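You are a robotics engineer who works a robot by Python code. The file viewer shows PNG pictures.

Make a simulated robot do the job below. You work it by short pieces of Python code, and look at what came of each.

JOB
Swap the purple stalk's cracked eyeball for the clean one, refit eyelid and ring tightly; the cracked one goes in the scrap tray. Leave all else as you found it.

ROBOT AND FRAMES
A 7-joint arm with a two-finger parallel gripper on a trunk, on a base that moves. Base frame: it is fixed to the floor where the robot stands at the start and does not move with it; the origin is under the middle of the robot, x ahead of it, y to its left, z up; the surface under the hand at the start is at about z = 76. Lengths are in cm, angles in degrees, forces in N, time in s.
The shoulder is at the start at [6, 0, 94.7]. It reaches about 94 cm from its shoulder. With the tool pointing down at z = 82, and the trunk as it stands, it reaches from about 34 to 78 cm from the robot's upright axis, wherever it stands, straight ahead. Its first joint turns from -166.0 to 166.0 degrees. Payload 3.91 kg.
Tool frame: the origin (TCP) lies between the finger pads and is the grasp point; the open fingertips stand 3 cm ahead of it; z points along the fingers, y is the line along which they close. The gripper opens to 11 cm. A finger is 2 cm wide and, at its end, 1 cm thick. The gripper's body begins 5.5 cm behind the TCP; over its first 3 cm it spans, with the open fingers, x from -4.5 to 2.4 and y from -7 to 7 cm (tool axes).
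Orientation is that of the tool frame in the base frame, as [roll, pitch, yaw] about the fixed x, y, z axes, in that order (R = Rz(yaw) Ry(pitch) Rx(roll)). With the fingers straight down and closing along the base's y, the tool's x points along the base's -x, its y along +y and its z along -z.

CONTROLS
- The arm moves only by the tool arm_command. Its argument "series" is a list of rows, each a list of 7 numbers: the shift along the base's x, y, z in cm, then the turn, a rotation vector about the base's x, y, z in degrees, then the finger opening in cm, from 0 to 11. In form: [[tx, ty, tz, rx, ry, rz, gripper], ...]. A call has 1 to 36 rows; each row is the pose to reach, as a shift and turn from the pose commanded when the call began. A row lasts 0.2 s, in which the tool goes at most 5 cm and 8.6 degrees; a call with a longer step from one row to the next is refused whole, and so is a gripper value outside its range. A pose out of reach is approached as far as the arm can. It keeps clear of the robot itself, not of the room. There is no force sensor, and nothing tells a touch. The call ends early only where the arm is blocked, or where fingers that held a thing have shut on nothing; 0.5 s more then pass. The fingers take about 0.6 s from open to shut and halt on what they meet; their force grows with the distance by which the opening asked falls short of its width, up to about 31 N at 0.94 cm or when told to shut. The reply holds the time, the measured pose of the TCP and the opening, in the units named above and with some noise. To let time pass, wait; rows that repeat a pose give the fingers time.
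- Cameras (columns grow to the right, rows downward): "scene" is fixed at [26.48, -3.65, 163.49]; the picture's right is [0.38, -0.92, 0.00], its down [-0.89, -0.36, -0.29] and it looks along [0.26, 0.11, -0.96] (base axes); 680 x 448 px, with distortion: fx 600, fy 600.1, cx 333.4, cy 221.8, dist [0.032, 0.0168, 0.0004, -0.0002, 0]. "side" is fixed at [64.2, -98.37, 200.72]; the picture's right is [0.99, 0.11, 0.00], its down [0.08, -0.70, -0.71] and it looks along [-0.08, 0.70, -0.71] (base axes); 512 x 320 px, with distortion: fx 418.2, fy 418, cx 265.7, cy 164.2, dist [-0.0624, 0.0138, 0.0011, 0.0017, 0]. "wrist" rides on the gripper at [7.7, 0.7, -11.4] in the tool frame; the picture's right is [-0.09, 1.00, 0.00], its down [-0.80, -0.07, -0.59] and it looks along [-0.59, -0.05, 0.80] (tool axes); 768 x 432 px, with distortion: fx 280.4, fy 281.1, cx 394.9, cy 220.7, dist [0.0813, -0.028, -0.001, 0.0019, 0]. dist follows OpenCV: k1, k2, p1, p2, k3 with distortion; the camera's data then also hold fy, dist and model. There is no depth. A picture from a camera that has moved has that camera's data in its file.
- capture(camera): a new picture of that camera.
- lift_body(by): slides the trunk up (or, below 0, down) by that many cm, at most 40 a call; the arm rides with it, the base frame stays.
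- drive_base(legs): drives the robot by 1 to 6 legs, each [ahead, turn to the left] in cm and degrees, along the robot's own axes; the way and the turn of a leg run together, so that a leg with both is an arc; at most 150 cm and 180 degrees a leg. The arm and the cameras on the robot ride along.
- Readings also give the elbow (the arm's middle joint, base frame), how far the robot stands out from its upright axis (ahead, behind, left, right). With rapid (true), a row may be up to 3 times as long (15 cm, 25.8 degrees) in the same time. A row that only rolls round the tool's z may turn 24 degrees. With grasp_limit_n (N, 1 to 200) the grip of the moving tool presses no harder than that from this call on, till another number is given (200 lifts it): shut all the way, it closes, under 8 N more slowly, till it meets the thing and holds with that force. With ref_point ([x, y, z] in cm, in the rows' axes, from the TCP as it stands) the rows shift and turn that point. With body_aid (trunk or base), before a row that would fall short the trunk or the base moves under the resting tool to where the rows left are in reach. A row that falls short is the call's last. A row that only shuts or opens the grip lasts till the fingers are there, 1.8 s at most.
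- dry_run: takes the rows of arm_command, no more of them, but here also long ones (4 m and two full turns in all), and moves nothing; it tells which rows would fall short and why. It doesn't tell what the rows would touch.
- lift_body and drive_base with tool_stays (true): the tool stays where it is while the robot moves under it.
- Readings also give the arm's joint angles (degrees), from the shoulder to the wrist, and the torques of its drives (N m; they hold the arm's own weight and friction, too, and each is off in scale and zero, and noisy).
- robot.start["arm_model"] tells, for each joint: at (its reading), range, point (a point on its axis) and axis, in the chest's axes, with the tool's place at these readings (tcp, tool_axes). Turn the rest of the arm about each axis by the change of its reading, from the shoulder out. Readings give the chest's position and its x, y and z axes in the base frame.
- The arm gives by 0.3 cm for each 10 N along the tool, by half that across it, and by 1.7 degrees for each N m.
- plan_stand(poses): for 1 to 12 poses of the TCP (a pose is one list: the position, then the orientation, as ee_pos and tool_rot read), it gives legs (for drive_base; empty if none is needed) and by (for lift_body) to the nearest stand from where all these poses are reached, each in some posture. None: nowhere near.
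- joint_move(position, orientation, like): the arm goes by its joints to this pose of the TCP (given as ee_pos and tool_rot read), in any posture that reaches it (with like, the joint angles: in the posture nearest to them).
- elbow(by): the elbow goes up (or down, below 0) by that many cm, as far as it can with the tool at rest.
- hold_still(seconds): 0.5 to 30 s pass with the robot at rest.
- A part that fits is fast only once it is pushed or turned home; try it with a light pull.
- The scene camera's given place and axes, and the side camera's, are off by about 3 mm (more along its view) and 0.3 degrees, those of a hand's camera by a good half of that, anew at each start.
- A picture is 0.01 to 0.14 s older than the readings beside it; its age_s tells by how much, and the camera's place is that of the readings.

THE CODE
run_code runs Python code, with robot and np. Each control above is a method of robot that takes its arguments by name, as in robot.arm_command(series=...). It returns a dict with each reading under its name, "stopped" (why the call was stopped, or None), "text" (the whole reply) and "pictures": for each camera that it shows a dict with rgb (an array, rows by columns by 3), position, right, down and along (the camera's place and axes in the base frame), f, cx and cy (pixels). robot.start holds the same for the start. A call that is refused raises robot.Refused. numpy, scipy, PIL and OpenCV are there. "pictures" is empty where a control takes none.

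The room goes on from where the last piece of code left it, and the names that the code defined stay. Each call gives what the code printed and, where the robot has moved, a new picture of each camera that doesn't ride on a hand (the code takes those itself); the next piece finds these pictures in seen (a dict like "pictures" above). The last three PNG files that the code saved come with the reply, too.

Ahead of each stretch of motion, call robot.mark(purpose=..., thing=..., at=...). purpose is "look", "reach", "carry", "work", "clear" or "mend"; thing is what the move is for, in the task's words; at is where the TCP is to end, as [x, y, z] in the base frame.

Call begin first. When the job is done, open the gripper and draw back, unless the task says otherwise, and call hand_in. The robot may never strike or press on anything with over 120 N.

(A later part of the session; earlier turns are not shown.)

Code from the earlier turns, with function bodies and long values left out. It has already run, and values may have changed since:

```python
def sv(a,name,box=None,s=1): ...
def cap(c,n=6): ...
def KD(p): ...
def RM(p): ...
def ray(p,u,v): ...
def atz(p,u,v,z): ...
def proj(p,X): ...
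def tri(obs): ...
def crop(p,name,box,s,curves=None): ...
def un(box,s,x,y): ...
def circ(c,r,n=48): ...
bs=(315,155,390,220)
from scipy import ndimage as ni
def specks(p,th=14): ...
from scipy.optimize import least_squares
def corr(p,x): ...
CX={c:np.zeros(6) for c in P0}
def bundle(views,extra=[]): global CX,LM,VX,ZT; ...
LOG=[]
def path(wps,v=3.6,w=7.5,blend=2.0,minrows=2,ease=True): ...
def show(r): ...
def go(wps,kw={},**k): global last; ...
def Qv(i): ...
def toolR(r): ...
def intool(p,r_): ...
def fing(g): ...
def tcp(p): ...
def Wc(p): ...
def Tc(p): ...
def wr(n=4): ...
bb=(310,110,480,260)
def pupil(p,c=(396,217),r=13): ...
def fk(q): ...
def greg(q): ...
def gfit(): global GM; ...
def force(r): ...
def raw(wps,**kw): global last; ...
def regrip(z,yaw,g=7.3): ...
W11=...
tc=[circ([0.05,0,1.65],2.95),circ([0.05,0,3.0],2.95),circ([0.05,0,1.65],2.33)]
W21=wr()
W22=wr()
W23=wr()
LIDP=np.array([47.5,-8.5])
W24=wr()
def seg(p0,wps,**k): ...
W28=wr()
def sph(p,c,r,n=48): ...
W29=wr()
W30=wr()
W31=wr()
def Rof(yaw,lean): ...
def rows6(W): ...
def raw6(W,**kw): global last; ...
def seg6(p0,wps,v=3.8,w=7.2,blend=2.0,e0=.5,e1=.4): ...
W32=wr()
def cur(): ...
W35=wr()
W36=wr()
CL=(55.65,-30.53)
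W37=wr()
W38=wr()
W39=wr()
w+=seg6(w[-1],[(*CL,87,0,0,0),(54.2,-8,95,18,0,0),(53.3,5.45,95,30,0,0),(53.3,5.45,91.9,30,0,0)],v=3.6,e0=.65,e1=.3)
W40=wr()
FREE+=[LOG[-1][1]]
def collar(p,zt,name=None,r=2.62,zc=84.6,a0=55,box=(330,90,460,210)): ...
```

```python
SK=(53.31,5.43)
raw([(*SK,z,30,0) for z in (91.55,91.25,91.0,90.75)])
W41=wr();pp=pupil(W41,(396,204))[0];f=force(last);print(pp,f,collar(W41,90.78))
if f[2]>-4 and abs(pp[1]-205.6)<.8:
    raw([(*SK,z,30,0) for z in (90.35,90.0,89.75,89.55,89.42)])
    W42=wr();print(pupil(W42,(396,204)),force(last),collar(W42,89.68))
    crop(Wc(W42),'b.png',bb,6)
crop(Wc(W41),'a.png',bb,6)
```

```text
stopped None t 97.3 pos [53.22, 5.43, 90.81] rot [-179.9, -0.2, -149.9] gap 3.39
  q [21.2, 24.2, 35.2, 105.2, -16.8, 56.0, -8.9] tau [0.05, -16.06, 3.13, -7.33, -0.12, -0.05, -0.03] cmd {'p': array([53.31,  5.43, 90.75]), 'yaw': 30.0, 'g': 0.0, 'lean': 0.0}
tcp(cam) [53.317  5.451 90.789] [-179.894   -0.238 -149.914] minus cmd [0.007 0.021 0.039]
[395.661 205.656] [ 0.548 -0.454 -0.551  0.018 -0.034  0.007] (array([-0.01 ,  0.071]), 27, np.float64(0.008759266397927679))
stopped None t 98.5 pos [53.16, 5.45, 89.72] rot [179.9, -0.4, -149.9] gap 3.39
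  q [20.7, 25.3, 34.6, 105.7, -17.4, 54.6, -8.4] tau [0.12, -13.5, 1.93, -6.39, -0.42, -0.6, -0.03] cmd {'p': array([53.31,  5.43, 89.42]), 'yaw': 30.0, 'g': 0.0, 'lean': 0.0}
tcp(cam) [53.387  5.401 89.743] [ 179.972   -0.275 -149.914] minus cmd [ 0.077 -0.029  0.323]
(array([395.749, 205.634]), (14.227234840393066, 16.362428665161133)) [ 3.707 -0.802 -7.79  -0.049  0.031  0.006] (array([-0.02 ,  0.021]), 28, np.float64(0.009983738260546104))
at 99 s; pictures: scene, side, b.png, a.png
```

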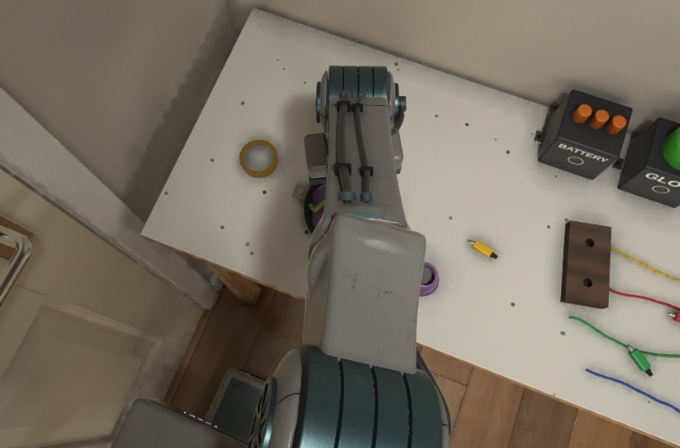

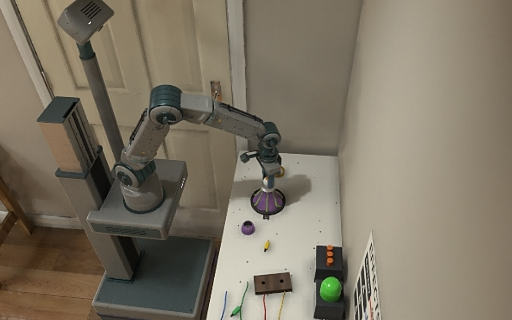

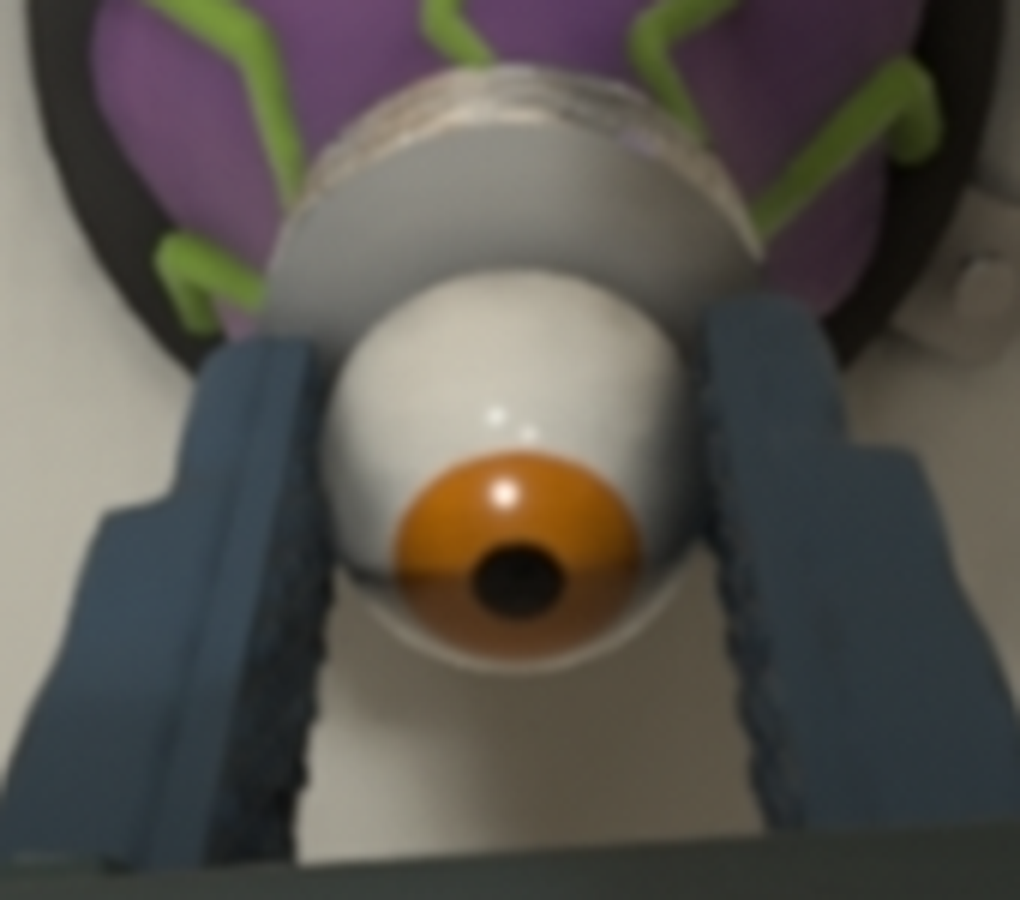

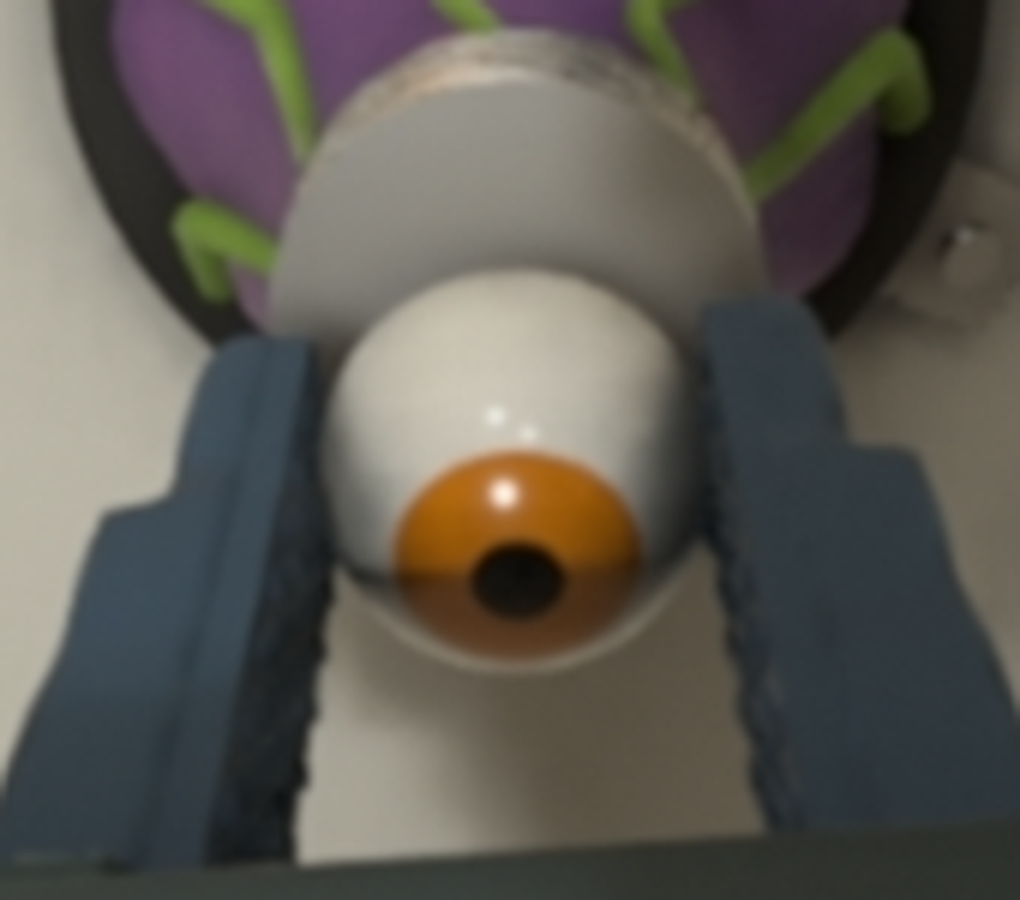

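```python
robot.mark(purpose='clear',thing='clean eyeball',at=[*SK,89.65])
raw([(*SK,89.65,30,0),(*SK,89.65,30,5.4)])
W43=wr();print(pupil(W43,(396,204)),collar(W43,89.68));crop(Wc(W43),'a.png',bb,6)
robot.mark(purpose='reach',thing='eyelid',at=[*LIDP,79.62])
raw6(seg6(cur(),[(*SK,95,32,5.6,0),(48.3,-5.5,94.8,62,6.3,0),(*LIDP,88,82,6.3,0),(*LIDP,83,90,6.3,0),(*LIDP,79.62,90,6.3,0)],v=3.2,e1=.25,blend=1.6))
W44=wr();print(force(last));crop(Wc(W44),'b.png',bb,6)
S44=cap('scene',8);crop(S44,'c.png',bs,14)
```

```text
stopped None t 99.2 pos [53.31, 5.27, 89.57] rot [179.9, 0.2, -150.0] gap 5.37
  q [21.1, 25.1, 34.7, 106.1, -17.2, 54.0, -8.7] tau [-0.75, -16.7, 3.03, -6.85, -0.09, 0.03, 0.02] cmd {'p': array([53.31,  5.43, 89.65]), 'yaw': 30.0, 'g': 5.4, 'lean': 0.0}
tcp(cam) [53.465  5.362 89.762] [ 179.957    0.17  -149.959] minus cmd [ 0.155 -0.068  0.112]
(array([397.599, 205.821]), (14.185173034667969, 16.360166549682617)) (array([-0.001,  0.132]), 27, np.float64(0.0093482576563102))
stopped None t 102.3 pos [47.53, -8.55, 79.53] rot [-179.9, -0.2, -89.9] gap 6.38
  q [42.8, 31.1, 37.9, 120.8, -31.4, 37.9, -73.5] tau [-0.23, -16.14, 3.95, -5.03, -0.02, 0.03, 0.0] cmd {'p': array([47.5 , -8.5 , 79.62]), 'yaw': 90.0, 'g': 6.3, 'lean': 0.0}
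tcp(cam) [47.66  -8.633 79.624] [-179.92    -0.129  -89.803] minus cmd [ 0.16  -0.133  0.004]
[-0.234  0.04   0.057 -0.033 -0.088 -0.021]
at 102 s; pictures: scene, side, a.png, b.png, c.png
```

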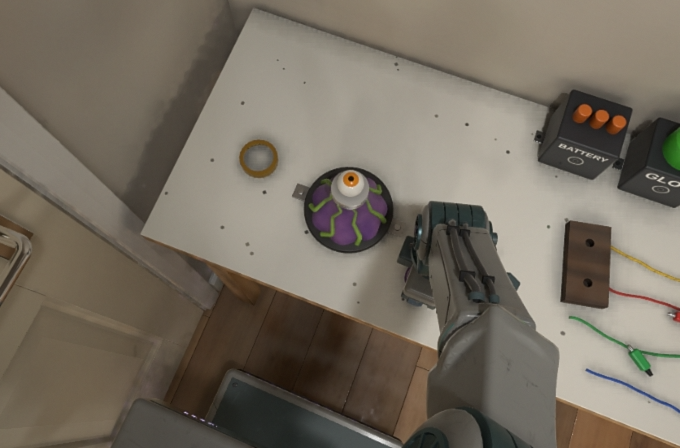

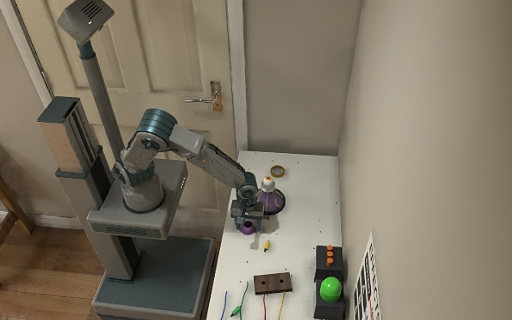

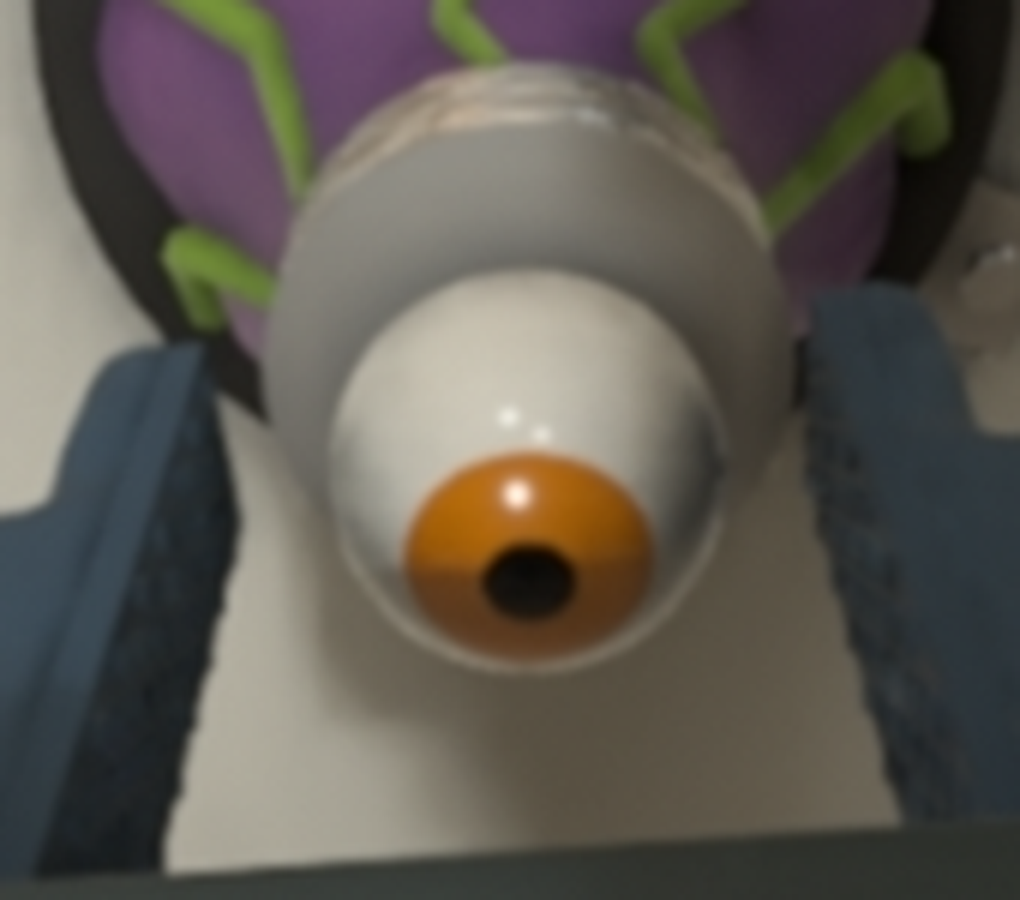

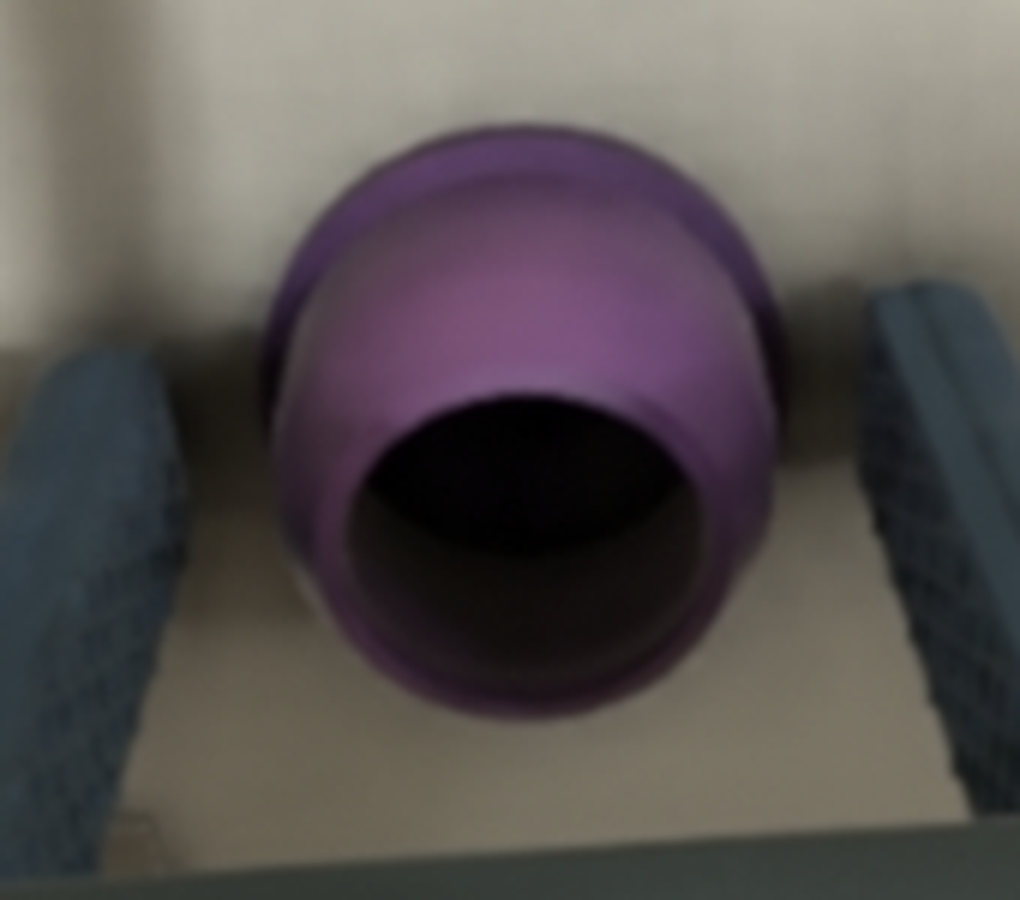

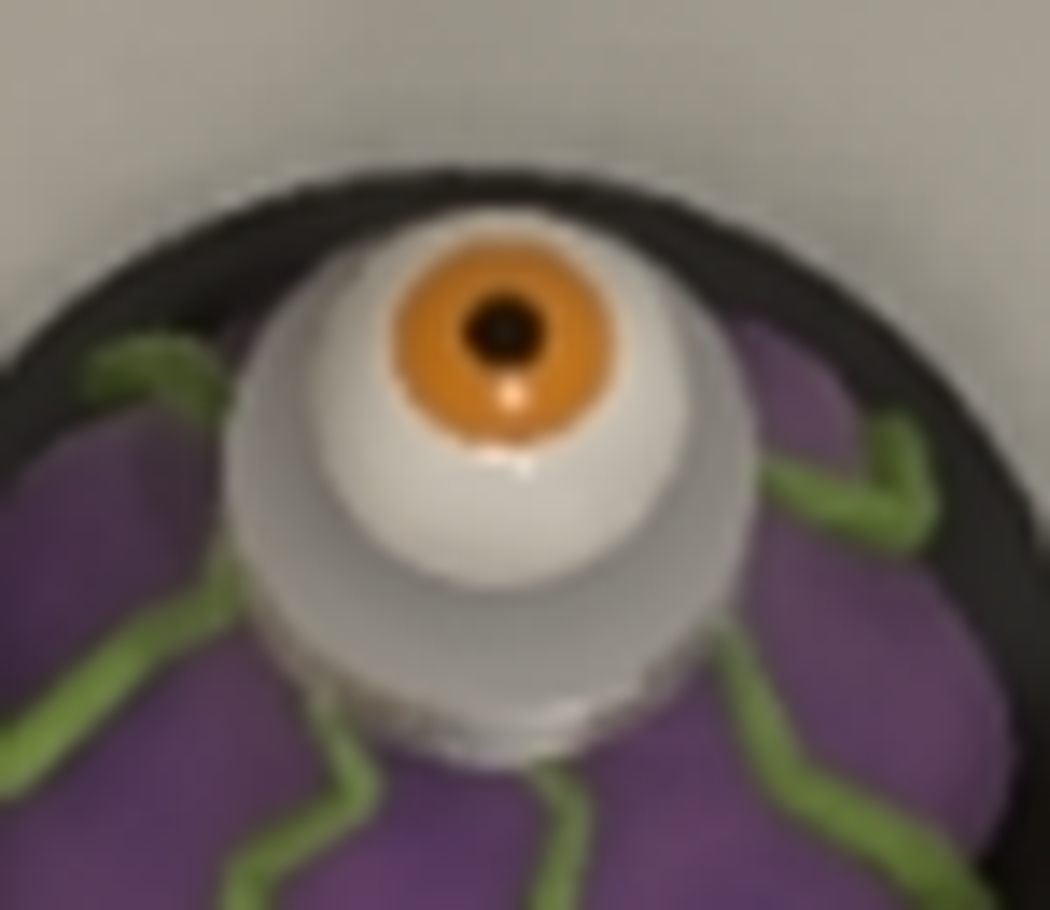

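```python
FREE+=[LOG[-1][1]];gfit()
raw([(*LIDP,79.62,90,0)],grasp_limit_n=15)
W45=wr();crop(Wc(W45),'a.png',bb,6)
if 4.2<last['finger_gap']<4.7:
    robot.mark(purpose='carry',thing='eyelid',at=[53.3,5.5,89.8])
    raw6(seg6(cur(),[(*LIDP,87,90,0,0),(48.3,-5.5,95.6,90,0,0),(53.3,5.5,96.2,90,0,0),(53.3,5.5,93.3,90,0,0)],v=3.4,e0=.3,e1=.3,blend=1.6))
    W46=wr();print(force(last),collar(W46,93.33,'b.png'))
for nm,p,z in [('21',W21,92.72),('22',W22,89.8),('23',W23,89.82),('24',W24,90.53)]: print(nm,collar(p,z))
```

```text
[ 3.828  0.108  2.757 -0.682 -0.282  0.267  0.735  0.059  0.002  0.075 -0.023] res [0.338 0.381 0.192 0.184 0.055 0.053 0.034]
stopped None t 103.6 pos [47.6, -8.5, 79.61] rot [-179.9, -0.2, -89.9] gap 4.43
  q [42.8, 31.0, 38.0, 120.8, -31.3, 38.0, -73.6] tau [-0.03, -16.19, 4.14, -5.52, 0.07, 0.15, -0.07] cmd {'p': array([47.5 , -8.5 , 79.62]), 'yaw': 90.0, 'g': 0.0, 'lean': 0.0}
tcp(cam) [47.682 -8.448 79.625] [-179.833   -0.201  -89.839] minus cmd [0.182 0.052 0.005]
stopped None t 106.1 pos [53.25, 5.48, 93.34] rot [-179.9, -0.2, -89.9] gap 4.43
  q [31.1, 25.7, 48.7, 103.5, -22.2, 60.8, -64.1] tau [-0.02, -15.45, 4.32, -7.24, 0.1, 0.08, -0.07] cmd {'p': array([53.3,  5.5, 93.3]), 'yaw': 90.0, 'g': 0.0, 'lean': 0.0}
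tcp(cam) [53.319  5.519 93.322] [179.999  -0.212 -89.916] minus cmd [0.019 0.019 0.022]
[-0.641 -0.38   0.414  0.16  -0.069  0.044] (array([ 0.013, -0.016]), 30, np.float64(0.010457166762554593))
21 (array([0.02 , 0.042]), 30, np.float64(0.00677986417803389))
22 (array([0.002, 0.072]), 30, np.float64(0.005020260503409979))
23 (array([0.037, 0.102]), 30, np.float64(0.005551462089563364))
24 (array([0.003, 0.086]), 30, np.float64(0.009519615331176512))
at 106 s; pictures: scene, side, a.png, b.png
```

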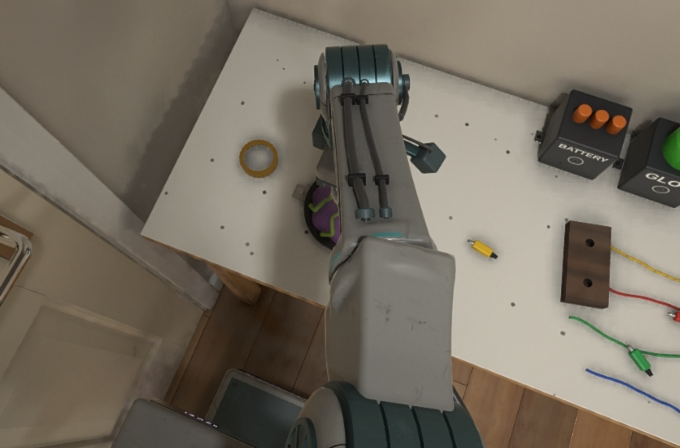

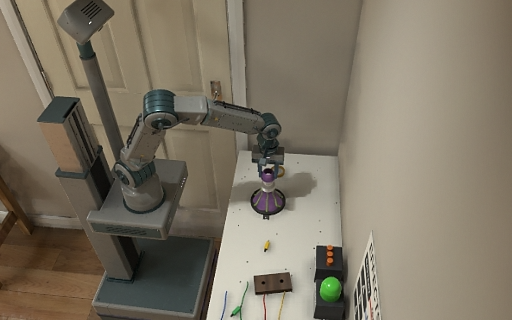

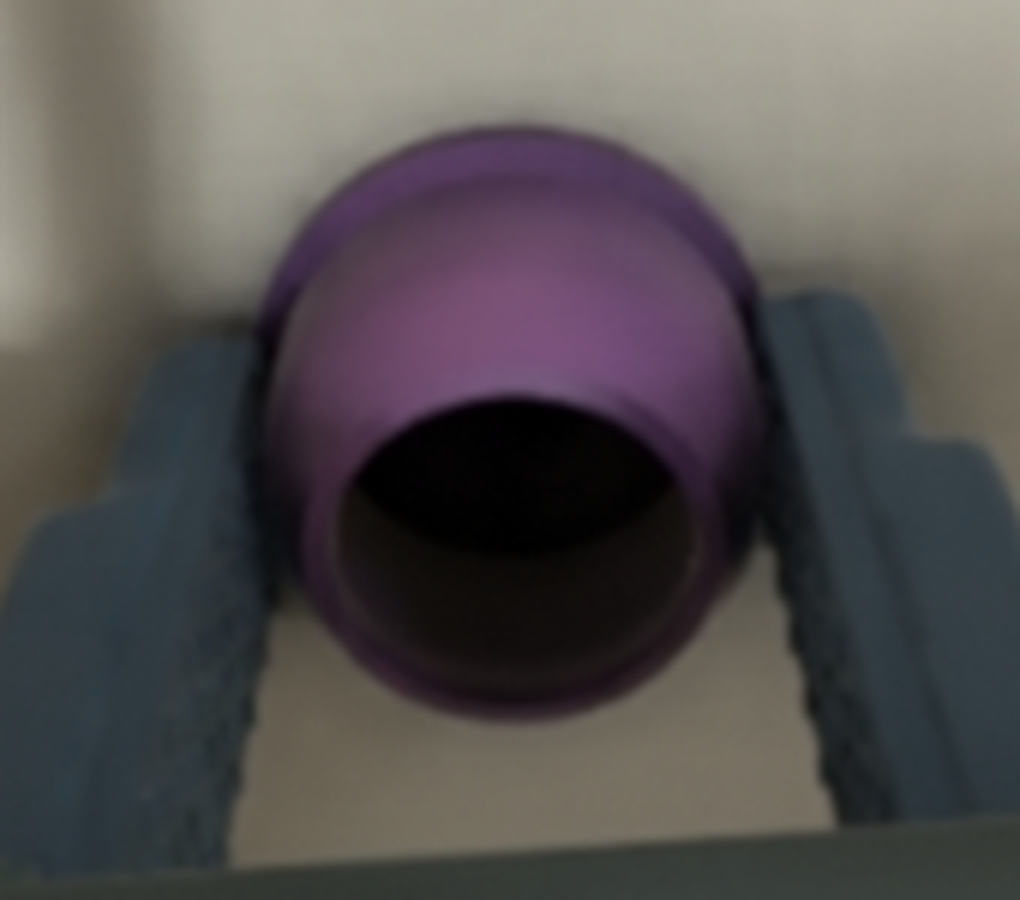

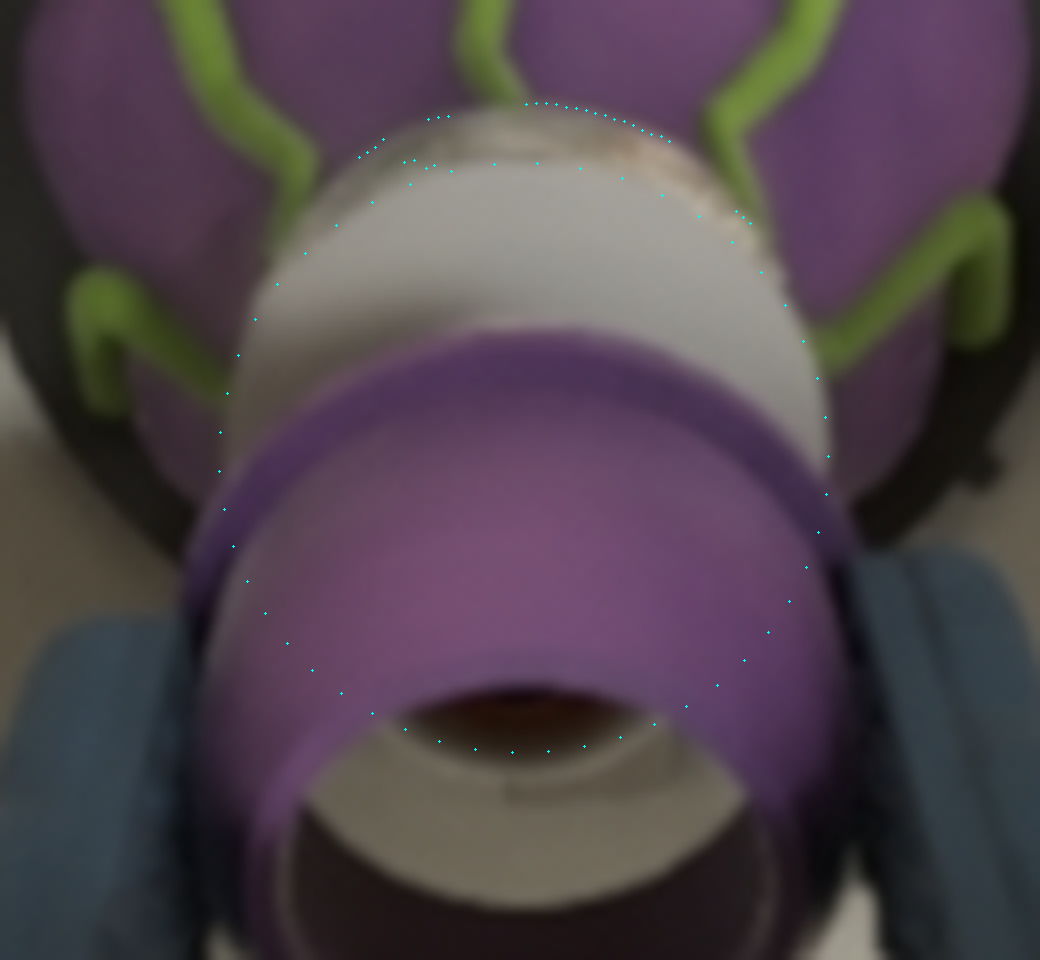

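```python
SK=(53.3,5.46)
raw([(*SK,z,90,0) for z in (92.8,92.0,91.3,90.7,90.3,90.02)])
W47=wr();c=collar(W47,90.05)[0];print(force(last),c,pupil(W47,(396,200)))
def lidc(c,zt): return [circ([*c,zt-89.23],1.5),circ([*c,zt-86.5],2.55)]
pc=atz(Tc(W47),*pupil(W47,(396,200))[0],90.05-89.45);print(pc)
crop(Tc(W47),'a.png',bb,6,lidc([0,0],89.8))
pc12=atz(Tc(W11),*pupil(W11,(396,212))[0],89.02-89.45);print(pc12)
crop(Tc(W11),'b.png',bb,6,lidc(pc12[:2],89.02))
```

```text
stopped None t 107.6 pos [53.28, 5.51, 90.07] rot [-179.9, -0.2, -89.9] gap 4.43
  q [29.5, 28.1, 46.8, 105.8, -24.5, 56.6, -62.3] tau [-0.66, -15.93, 4.19, -6.87, -0.07, 0.0, 0.01] cmd {'p': array([53.3 ,  5.46, 90.02]), 'yaw': 90.0, 'g': 0.0, 'lean': 0.0}
tcp(cam) [53.417  5.533 90.216] [-179.897   -0.192  -89.9  ] minus cmd [0.117 0.073 0.196]
[ 0.219  0.363 -0.683 -0.136 -0.054 -0.031] [0.054 0.018] (array([394.608, 199.104]), (13.654990196228027, 16.52178192138672))
[ 0.154 -0.022  0.6  ]
[ 0.075  0.01  -0.43 ]
at 108 s; pictures: scene, side, a.png, b.png
```

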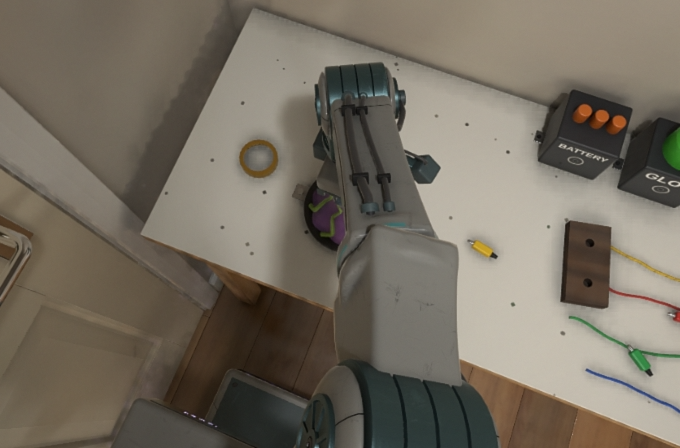

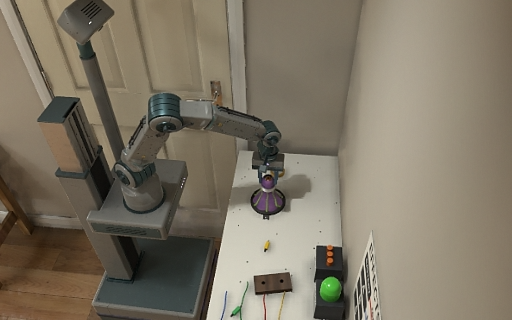

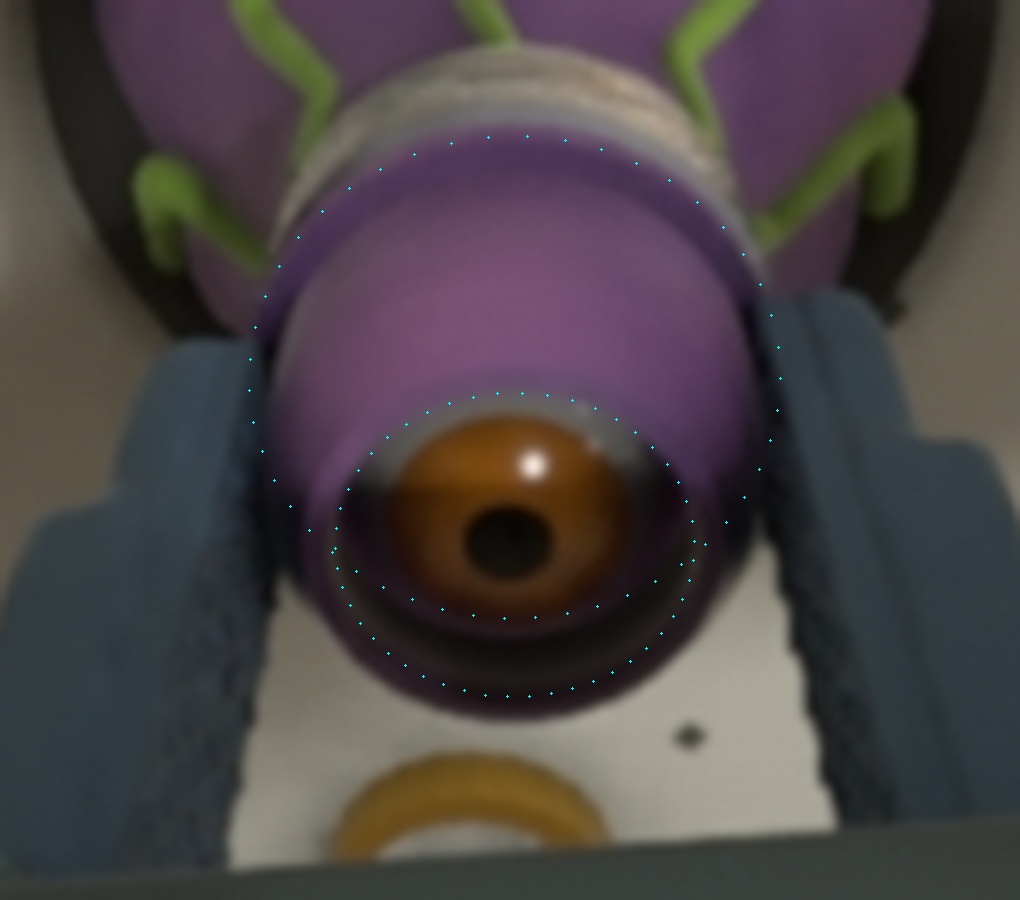

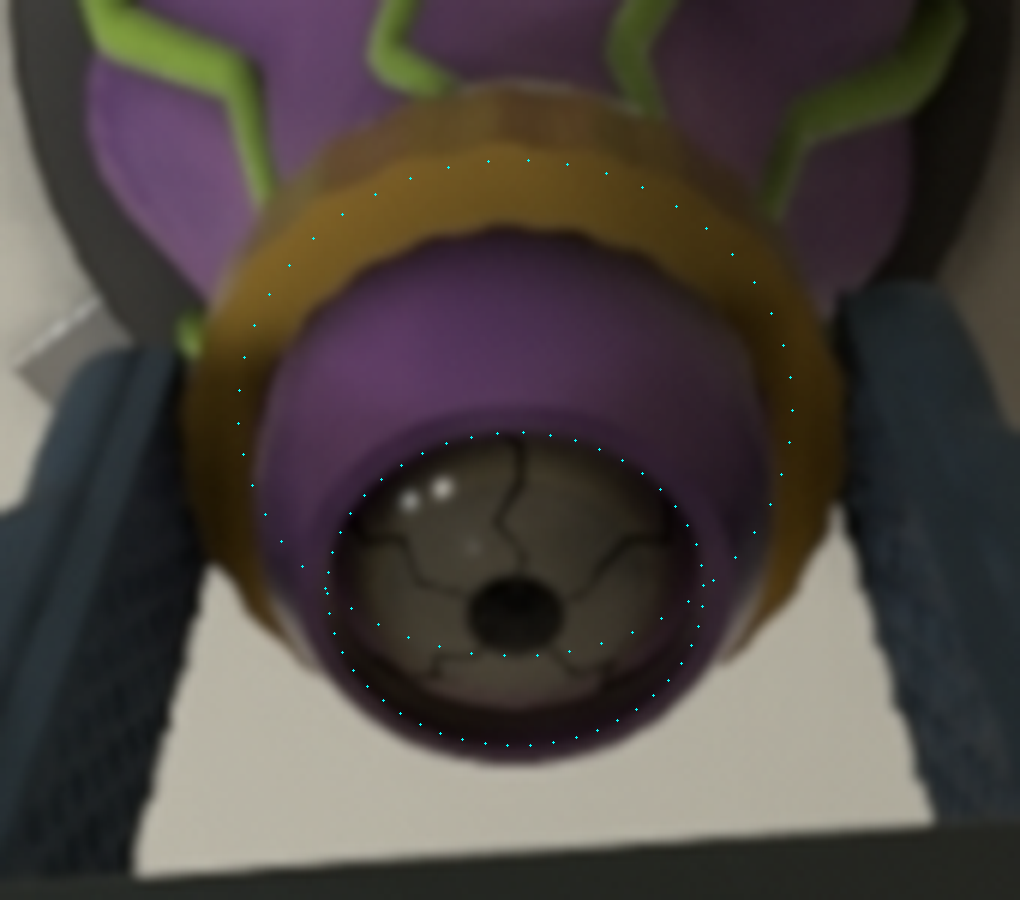

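```python
SK=(53.3,5.39)
raw([(*SK,89.92,90,0),(*SK,89.8,90,0),(*SK,89.66,90,0)])
W48=wr();c=collar(W48,89.8)[0];print(force(last),c,pupil(W48,(396,203)))
pc=atz(Tc(W48),*pupil(W48,(396,203))[0],89.8-89.45);print(pc)
crop(Tc(W48),'a.png',bb,6,lidc([0,0],89.8))
```

```text
stopped None t 108.6 pos [53.38, 5.46, 89.6] rot [-179.9, -0.2, -89.9] gap 4.43
  q [29.4, 28.4, 46.5, 106.1, -24.9, 56.1, -62.2] tau [-0.79, -15.42, 4.25, -7.35, -0.06, 0.18, 0.02] cmd {'p': array([53.3 ,  5.39, 89.66]), 'yaw': 90.0, 'g': 0.0, 'lean': 0.0}
tcp(cam) [53.41   5.385 89.823] [-179.909   -0.137  -89.788] minus cmd [ 0.11  -0.005  0.163]
[ 1.219  0.57  -0.517 -0.208  0.262 -0.041] [-0.069  0.032] (array([395.05 , 204.534]), (13.82813835144043, 17.56340217590332))
[-0.007 -0.014  0.35 ]
at 109 s; pictures: scene, side, a.png
```

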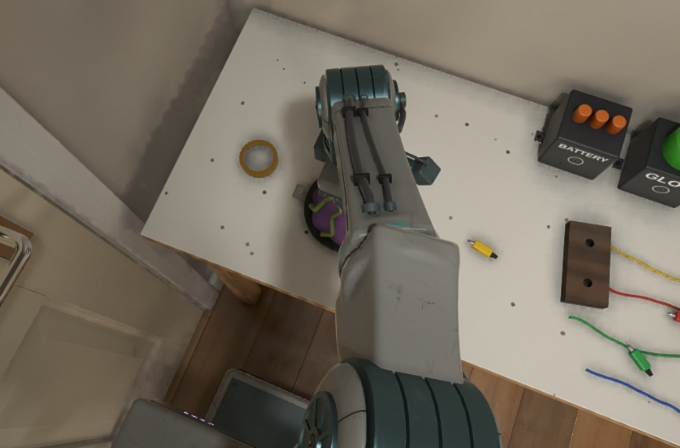

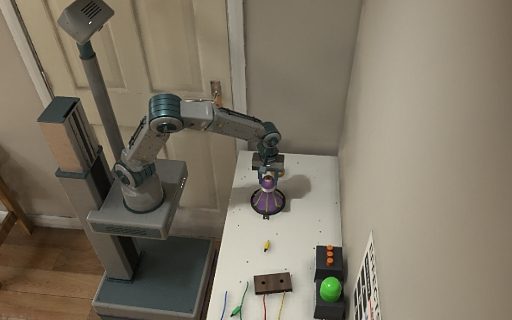

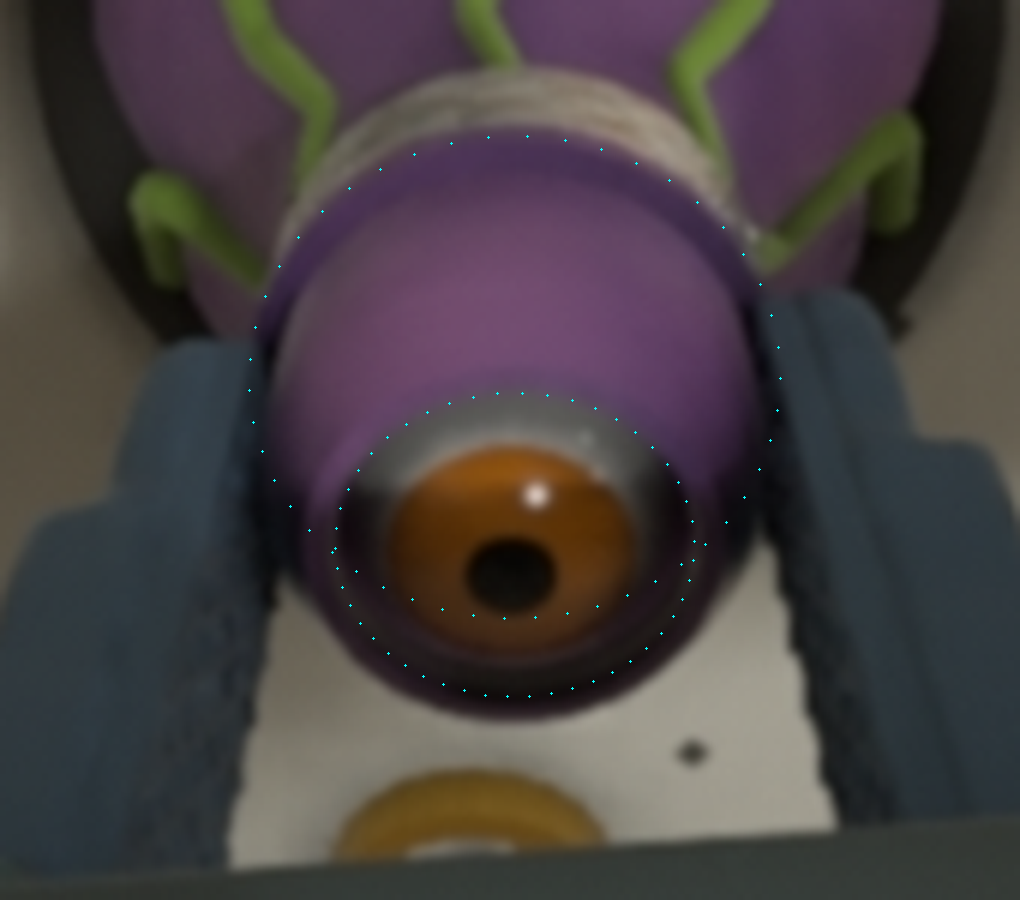

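```python
raw([(*SK,89.48,90,0)])
W49=wr();f=force(last);print(f,collar(W49,89.72),pupil(W49,(396,204)))
crop(Tc(W49),'a.png',bb,6)
if f[2]<-3:
    robot.mark(purpose='clear',thing='eyelid',at=[*SK,89.6])
    raw([(*SK,89.6,90,0),(*SK,89.6,90,6.5)])
    W50=wr();print(force(last),collar(W50,89.65),pupil(W50,(396,204)))
    crop(Tc(W50),'b.png',bb,6)
# ring on the table
q=corr(S44,CX['scene'])
crop(q,'c.png',(232,133,286,185),16,[circ([55.6,21.46,77.4],2.95),circ([55.6,21.46,77.4],2.27)])
```

```text
stopped None t 109.0 pos [53.23, 5.47, 89.64] rot [-179.9, -0.2, -89.9] gap 4.43
  q [29.3, 28.5, 46.5, 106.1, -24.9, 55.9, -62.1] tau [-0.25, -14.78, 4.22, -6.1, 0.07, -0.12, -0.05] cmd {'p': array([53.3 ,  5.39, 89.48]), 'yaw': 90.0, 'g': 0.0, 'lean': 0.0}
tcp(cam) [53.413  5.372 89.701] [-179.902   -0.148  -89.876] minus cmd [ 0.113 -0.018  0.221]
[ 0.31   0.18  -3.325  0.107 -0.047  0.026] (array([-0.087,  0.025]), 28, np.float64(0.009539685975896717)) (array([395.419, 205.771]), (13.889779090881348, 17.622360229492188))
stopped None t 109.7 pos [53.24, 5.36, 89.51] rot [-179.9, -0.2, -89.9] gap 6.52
  q [29.4, 28.4, 46.5, 106.3, -24.9, 55.8, -62.1] tau [-0.11, -15.88, 4.36, -6.88, -0.02, 0.07, -0.04] cmd {'p': array([53.3 ,  5.39, 89.6 ]), 'yaw': 90.0, 'g': 6.5, 'lean': 0.0}
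tcp(cam) [53.368  5.327 89.774] [-179.925   -0.126  -89.799] minus cmd [ 0.068 -0.063  0.174]
[ 0.023 -0.283 -0.204  0.044 -0.006  0.017] (array([-0.086, -0.034]), 29, np.float64(0.00810029615489194)) (array([393.906, 206.451]), (13.950569152832031, 17.74685287475586))
at 110 s; pictures: scene, side, a.png, b.png, c.png
```

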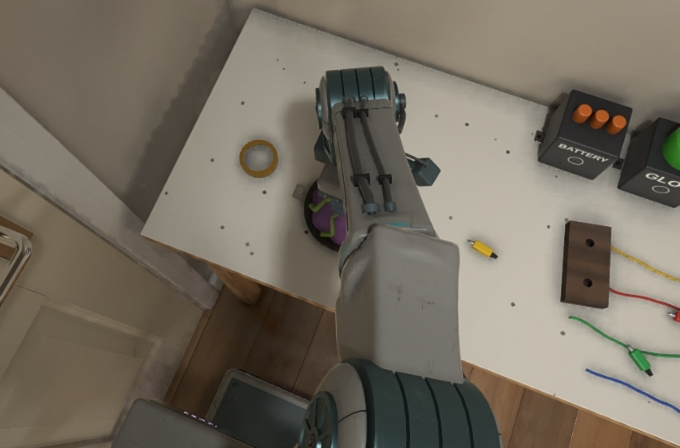

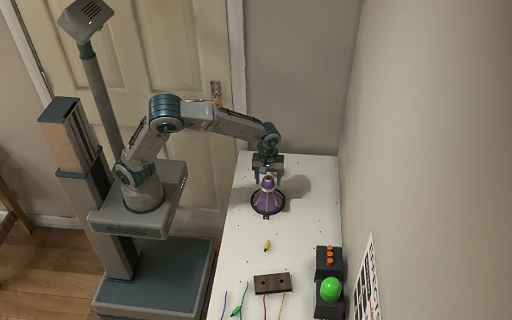

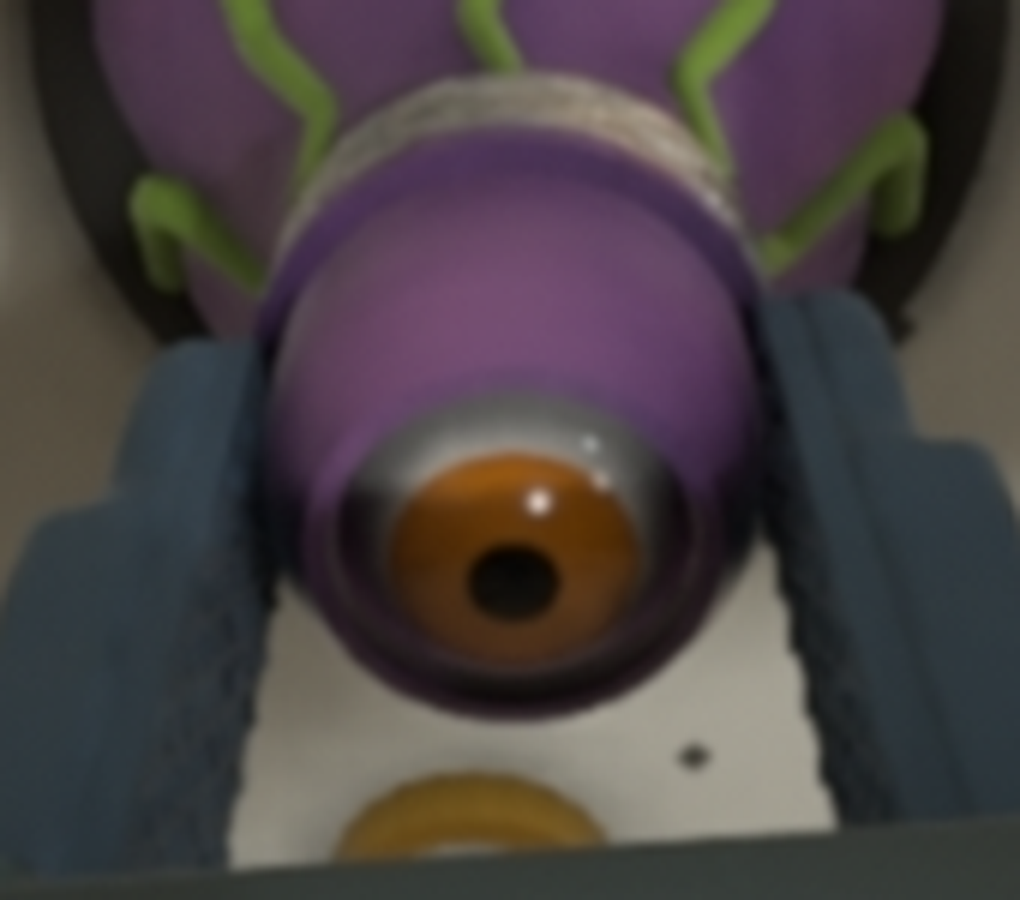

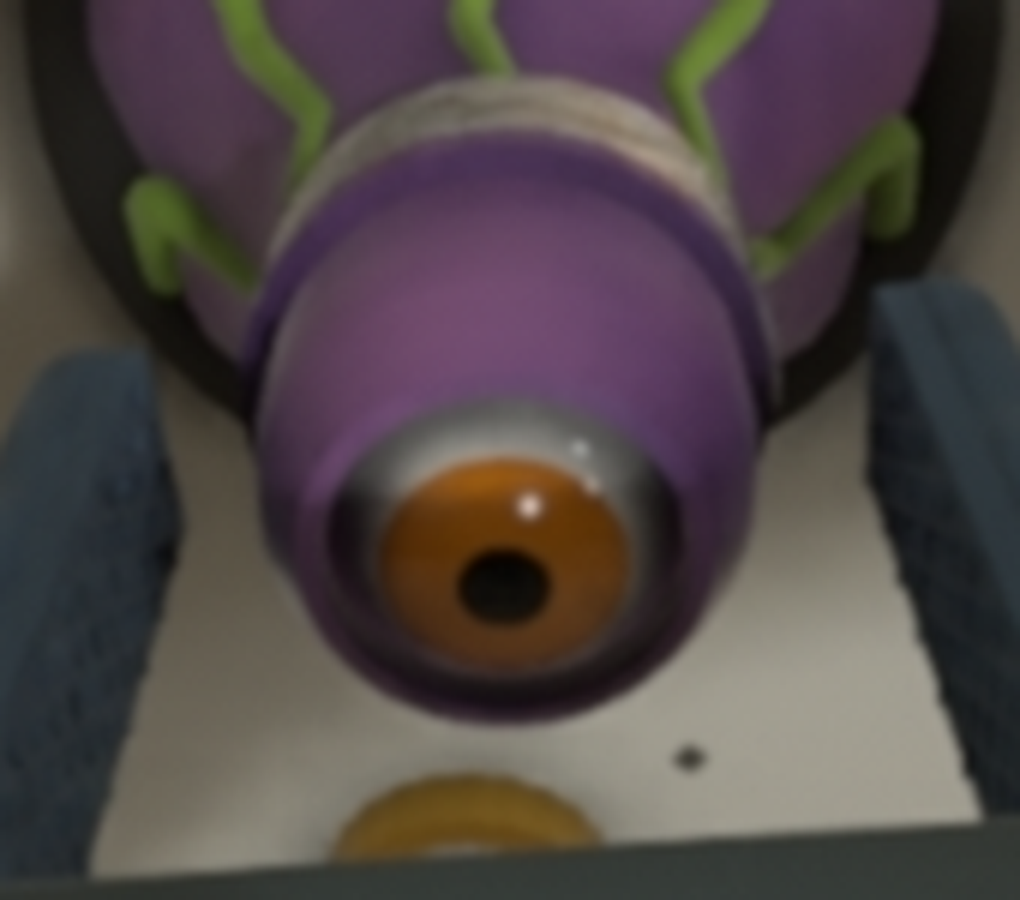

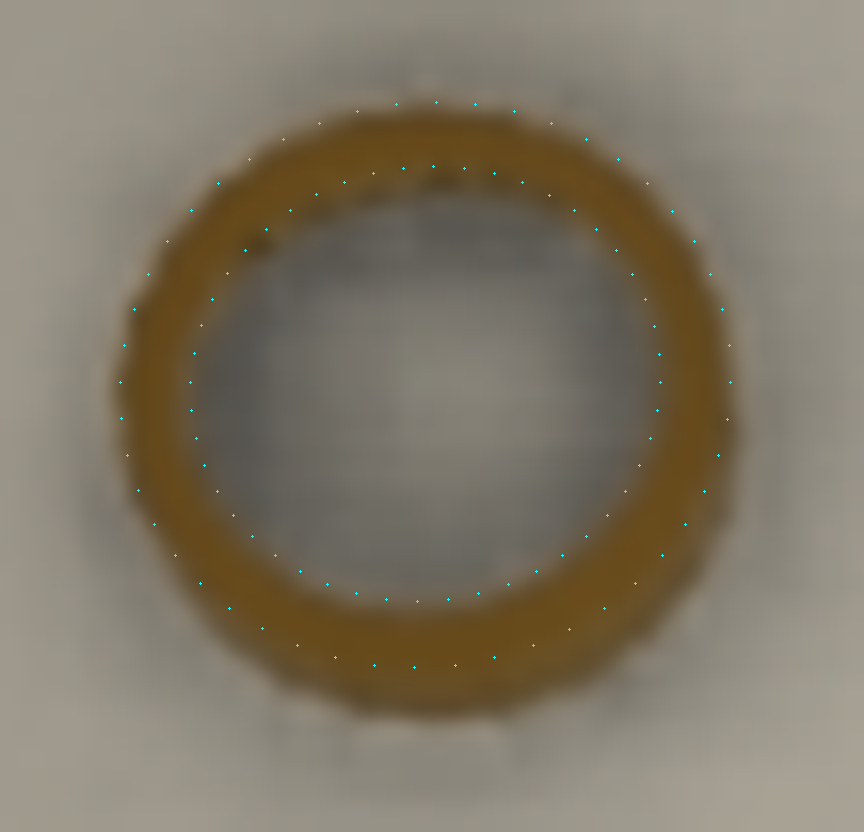

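```python
RP=(55.54,21.52)
robot.mark(purpose='reach',thing='ring',at=[*RP,79.08])
w=seg6(cur(),[(*SK,94.8,92,7.0,0),(54.8,16.5,94.8,118,7.6,0),(*RP,88,138,7.6,0),(*RP,83,147,7.6,0),(*RP,80.0,147,7.6,0)],v=3.2,e1=.5,blend=1.6)
w+=[(*RP,79.35,147,7.6,0),(*RP,79.1,147,7.6,0)]
raw6(w)
W51=wr();print(force(last));crop(Tc(W51),'a.png',bb,6,tc)
```

```text
stopped None t 112.8 pos [55.41, 21.48, 79.11] rot [179.9, -0.1, -32.8] gap 7.65
  q [9.7, 49.8, 49.4, 96.7, -44.9, 55.4, -90.2] tau [-0.44, -21.17, 7.08, -5.21, -0.05, -0.03, 0.02] cmd {'p': array([55.54, 21.52, 79.1 ]), 'yaw': 147.0, 'g': 7.6, 'lean': 0.0}
tcp(cam) [55.613 21.554 79.175] [179.924  -0.256 -32.838] minus cmd [0.073 0.034 0.075]
[-0.313  0.221 -0.308 -0.02  -0.16  -0.039]
at 113 s; pictures: scene, side, a.png
```

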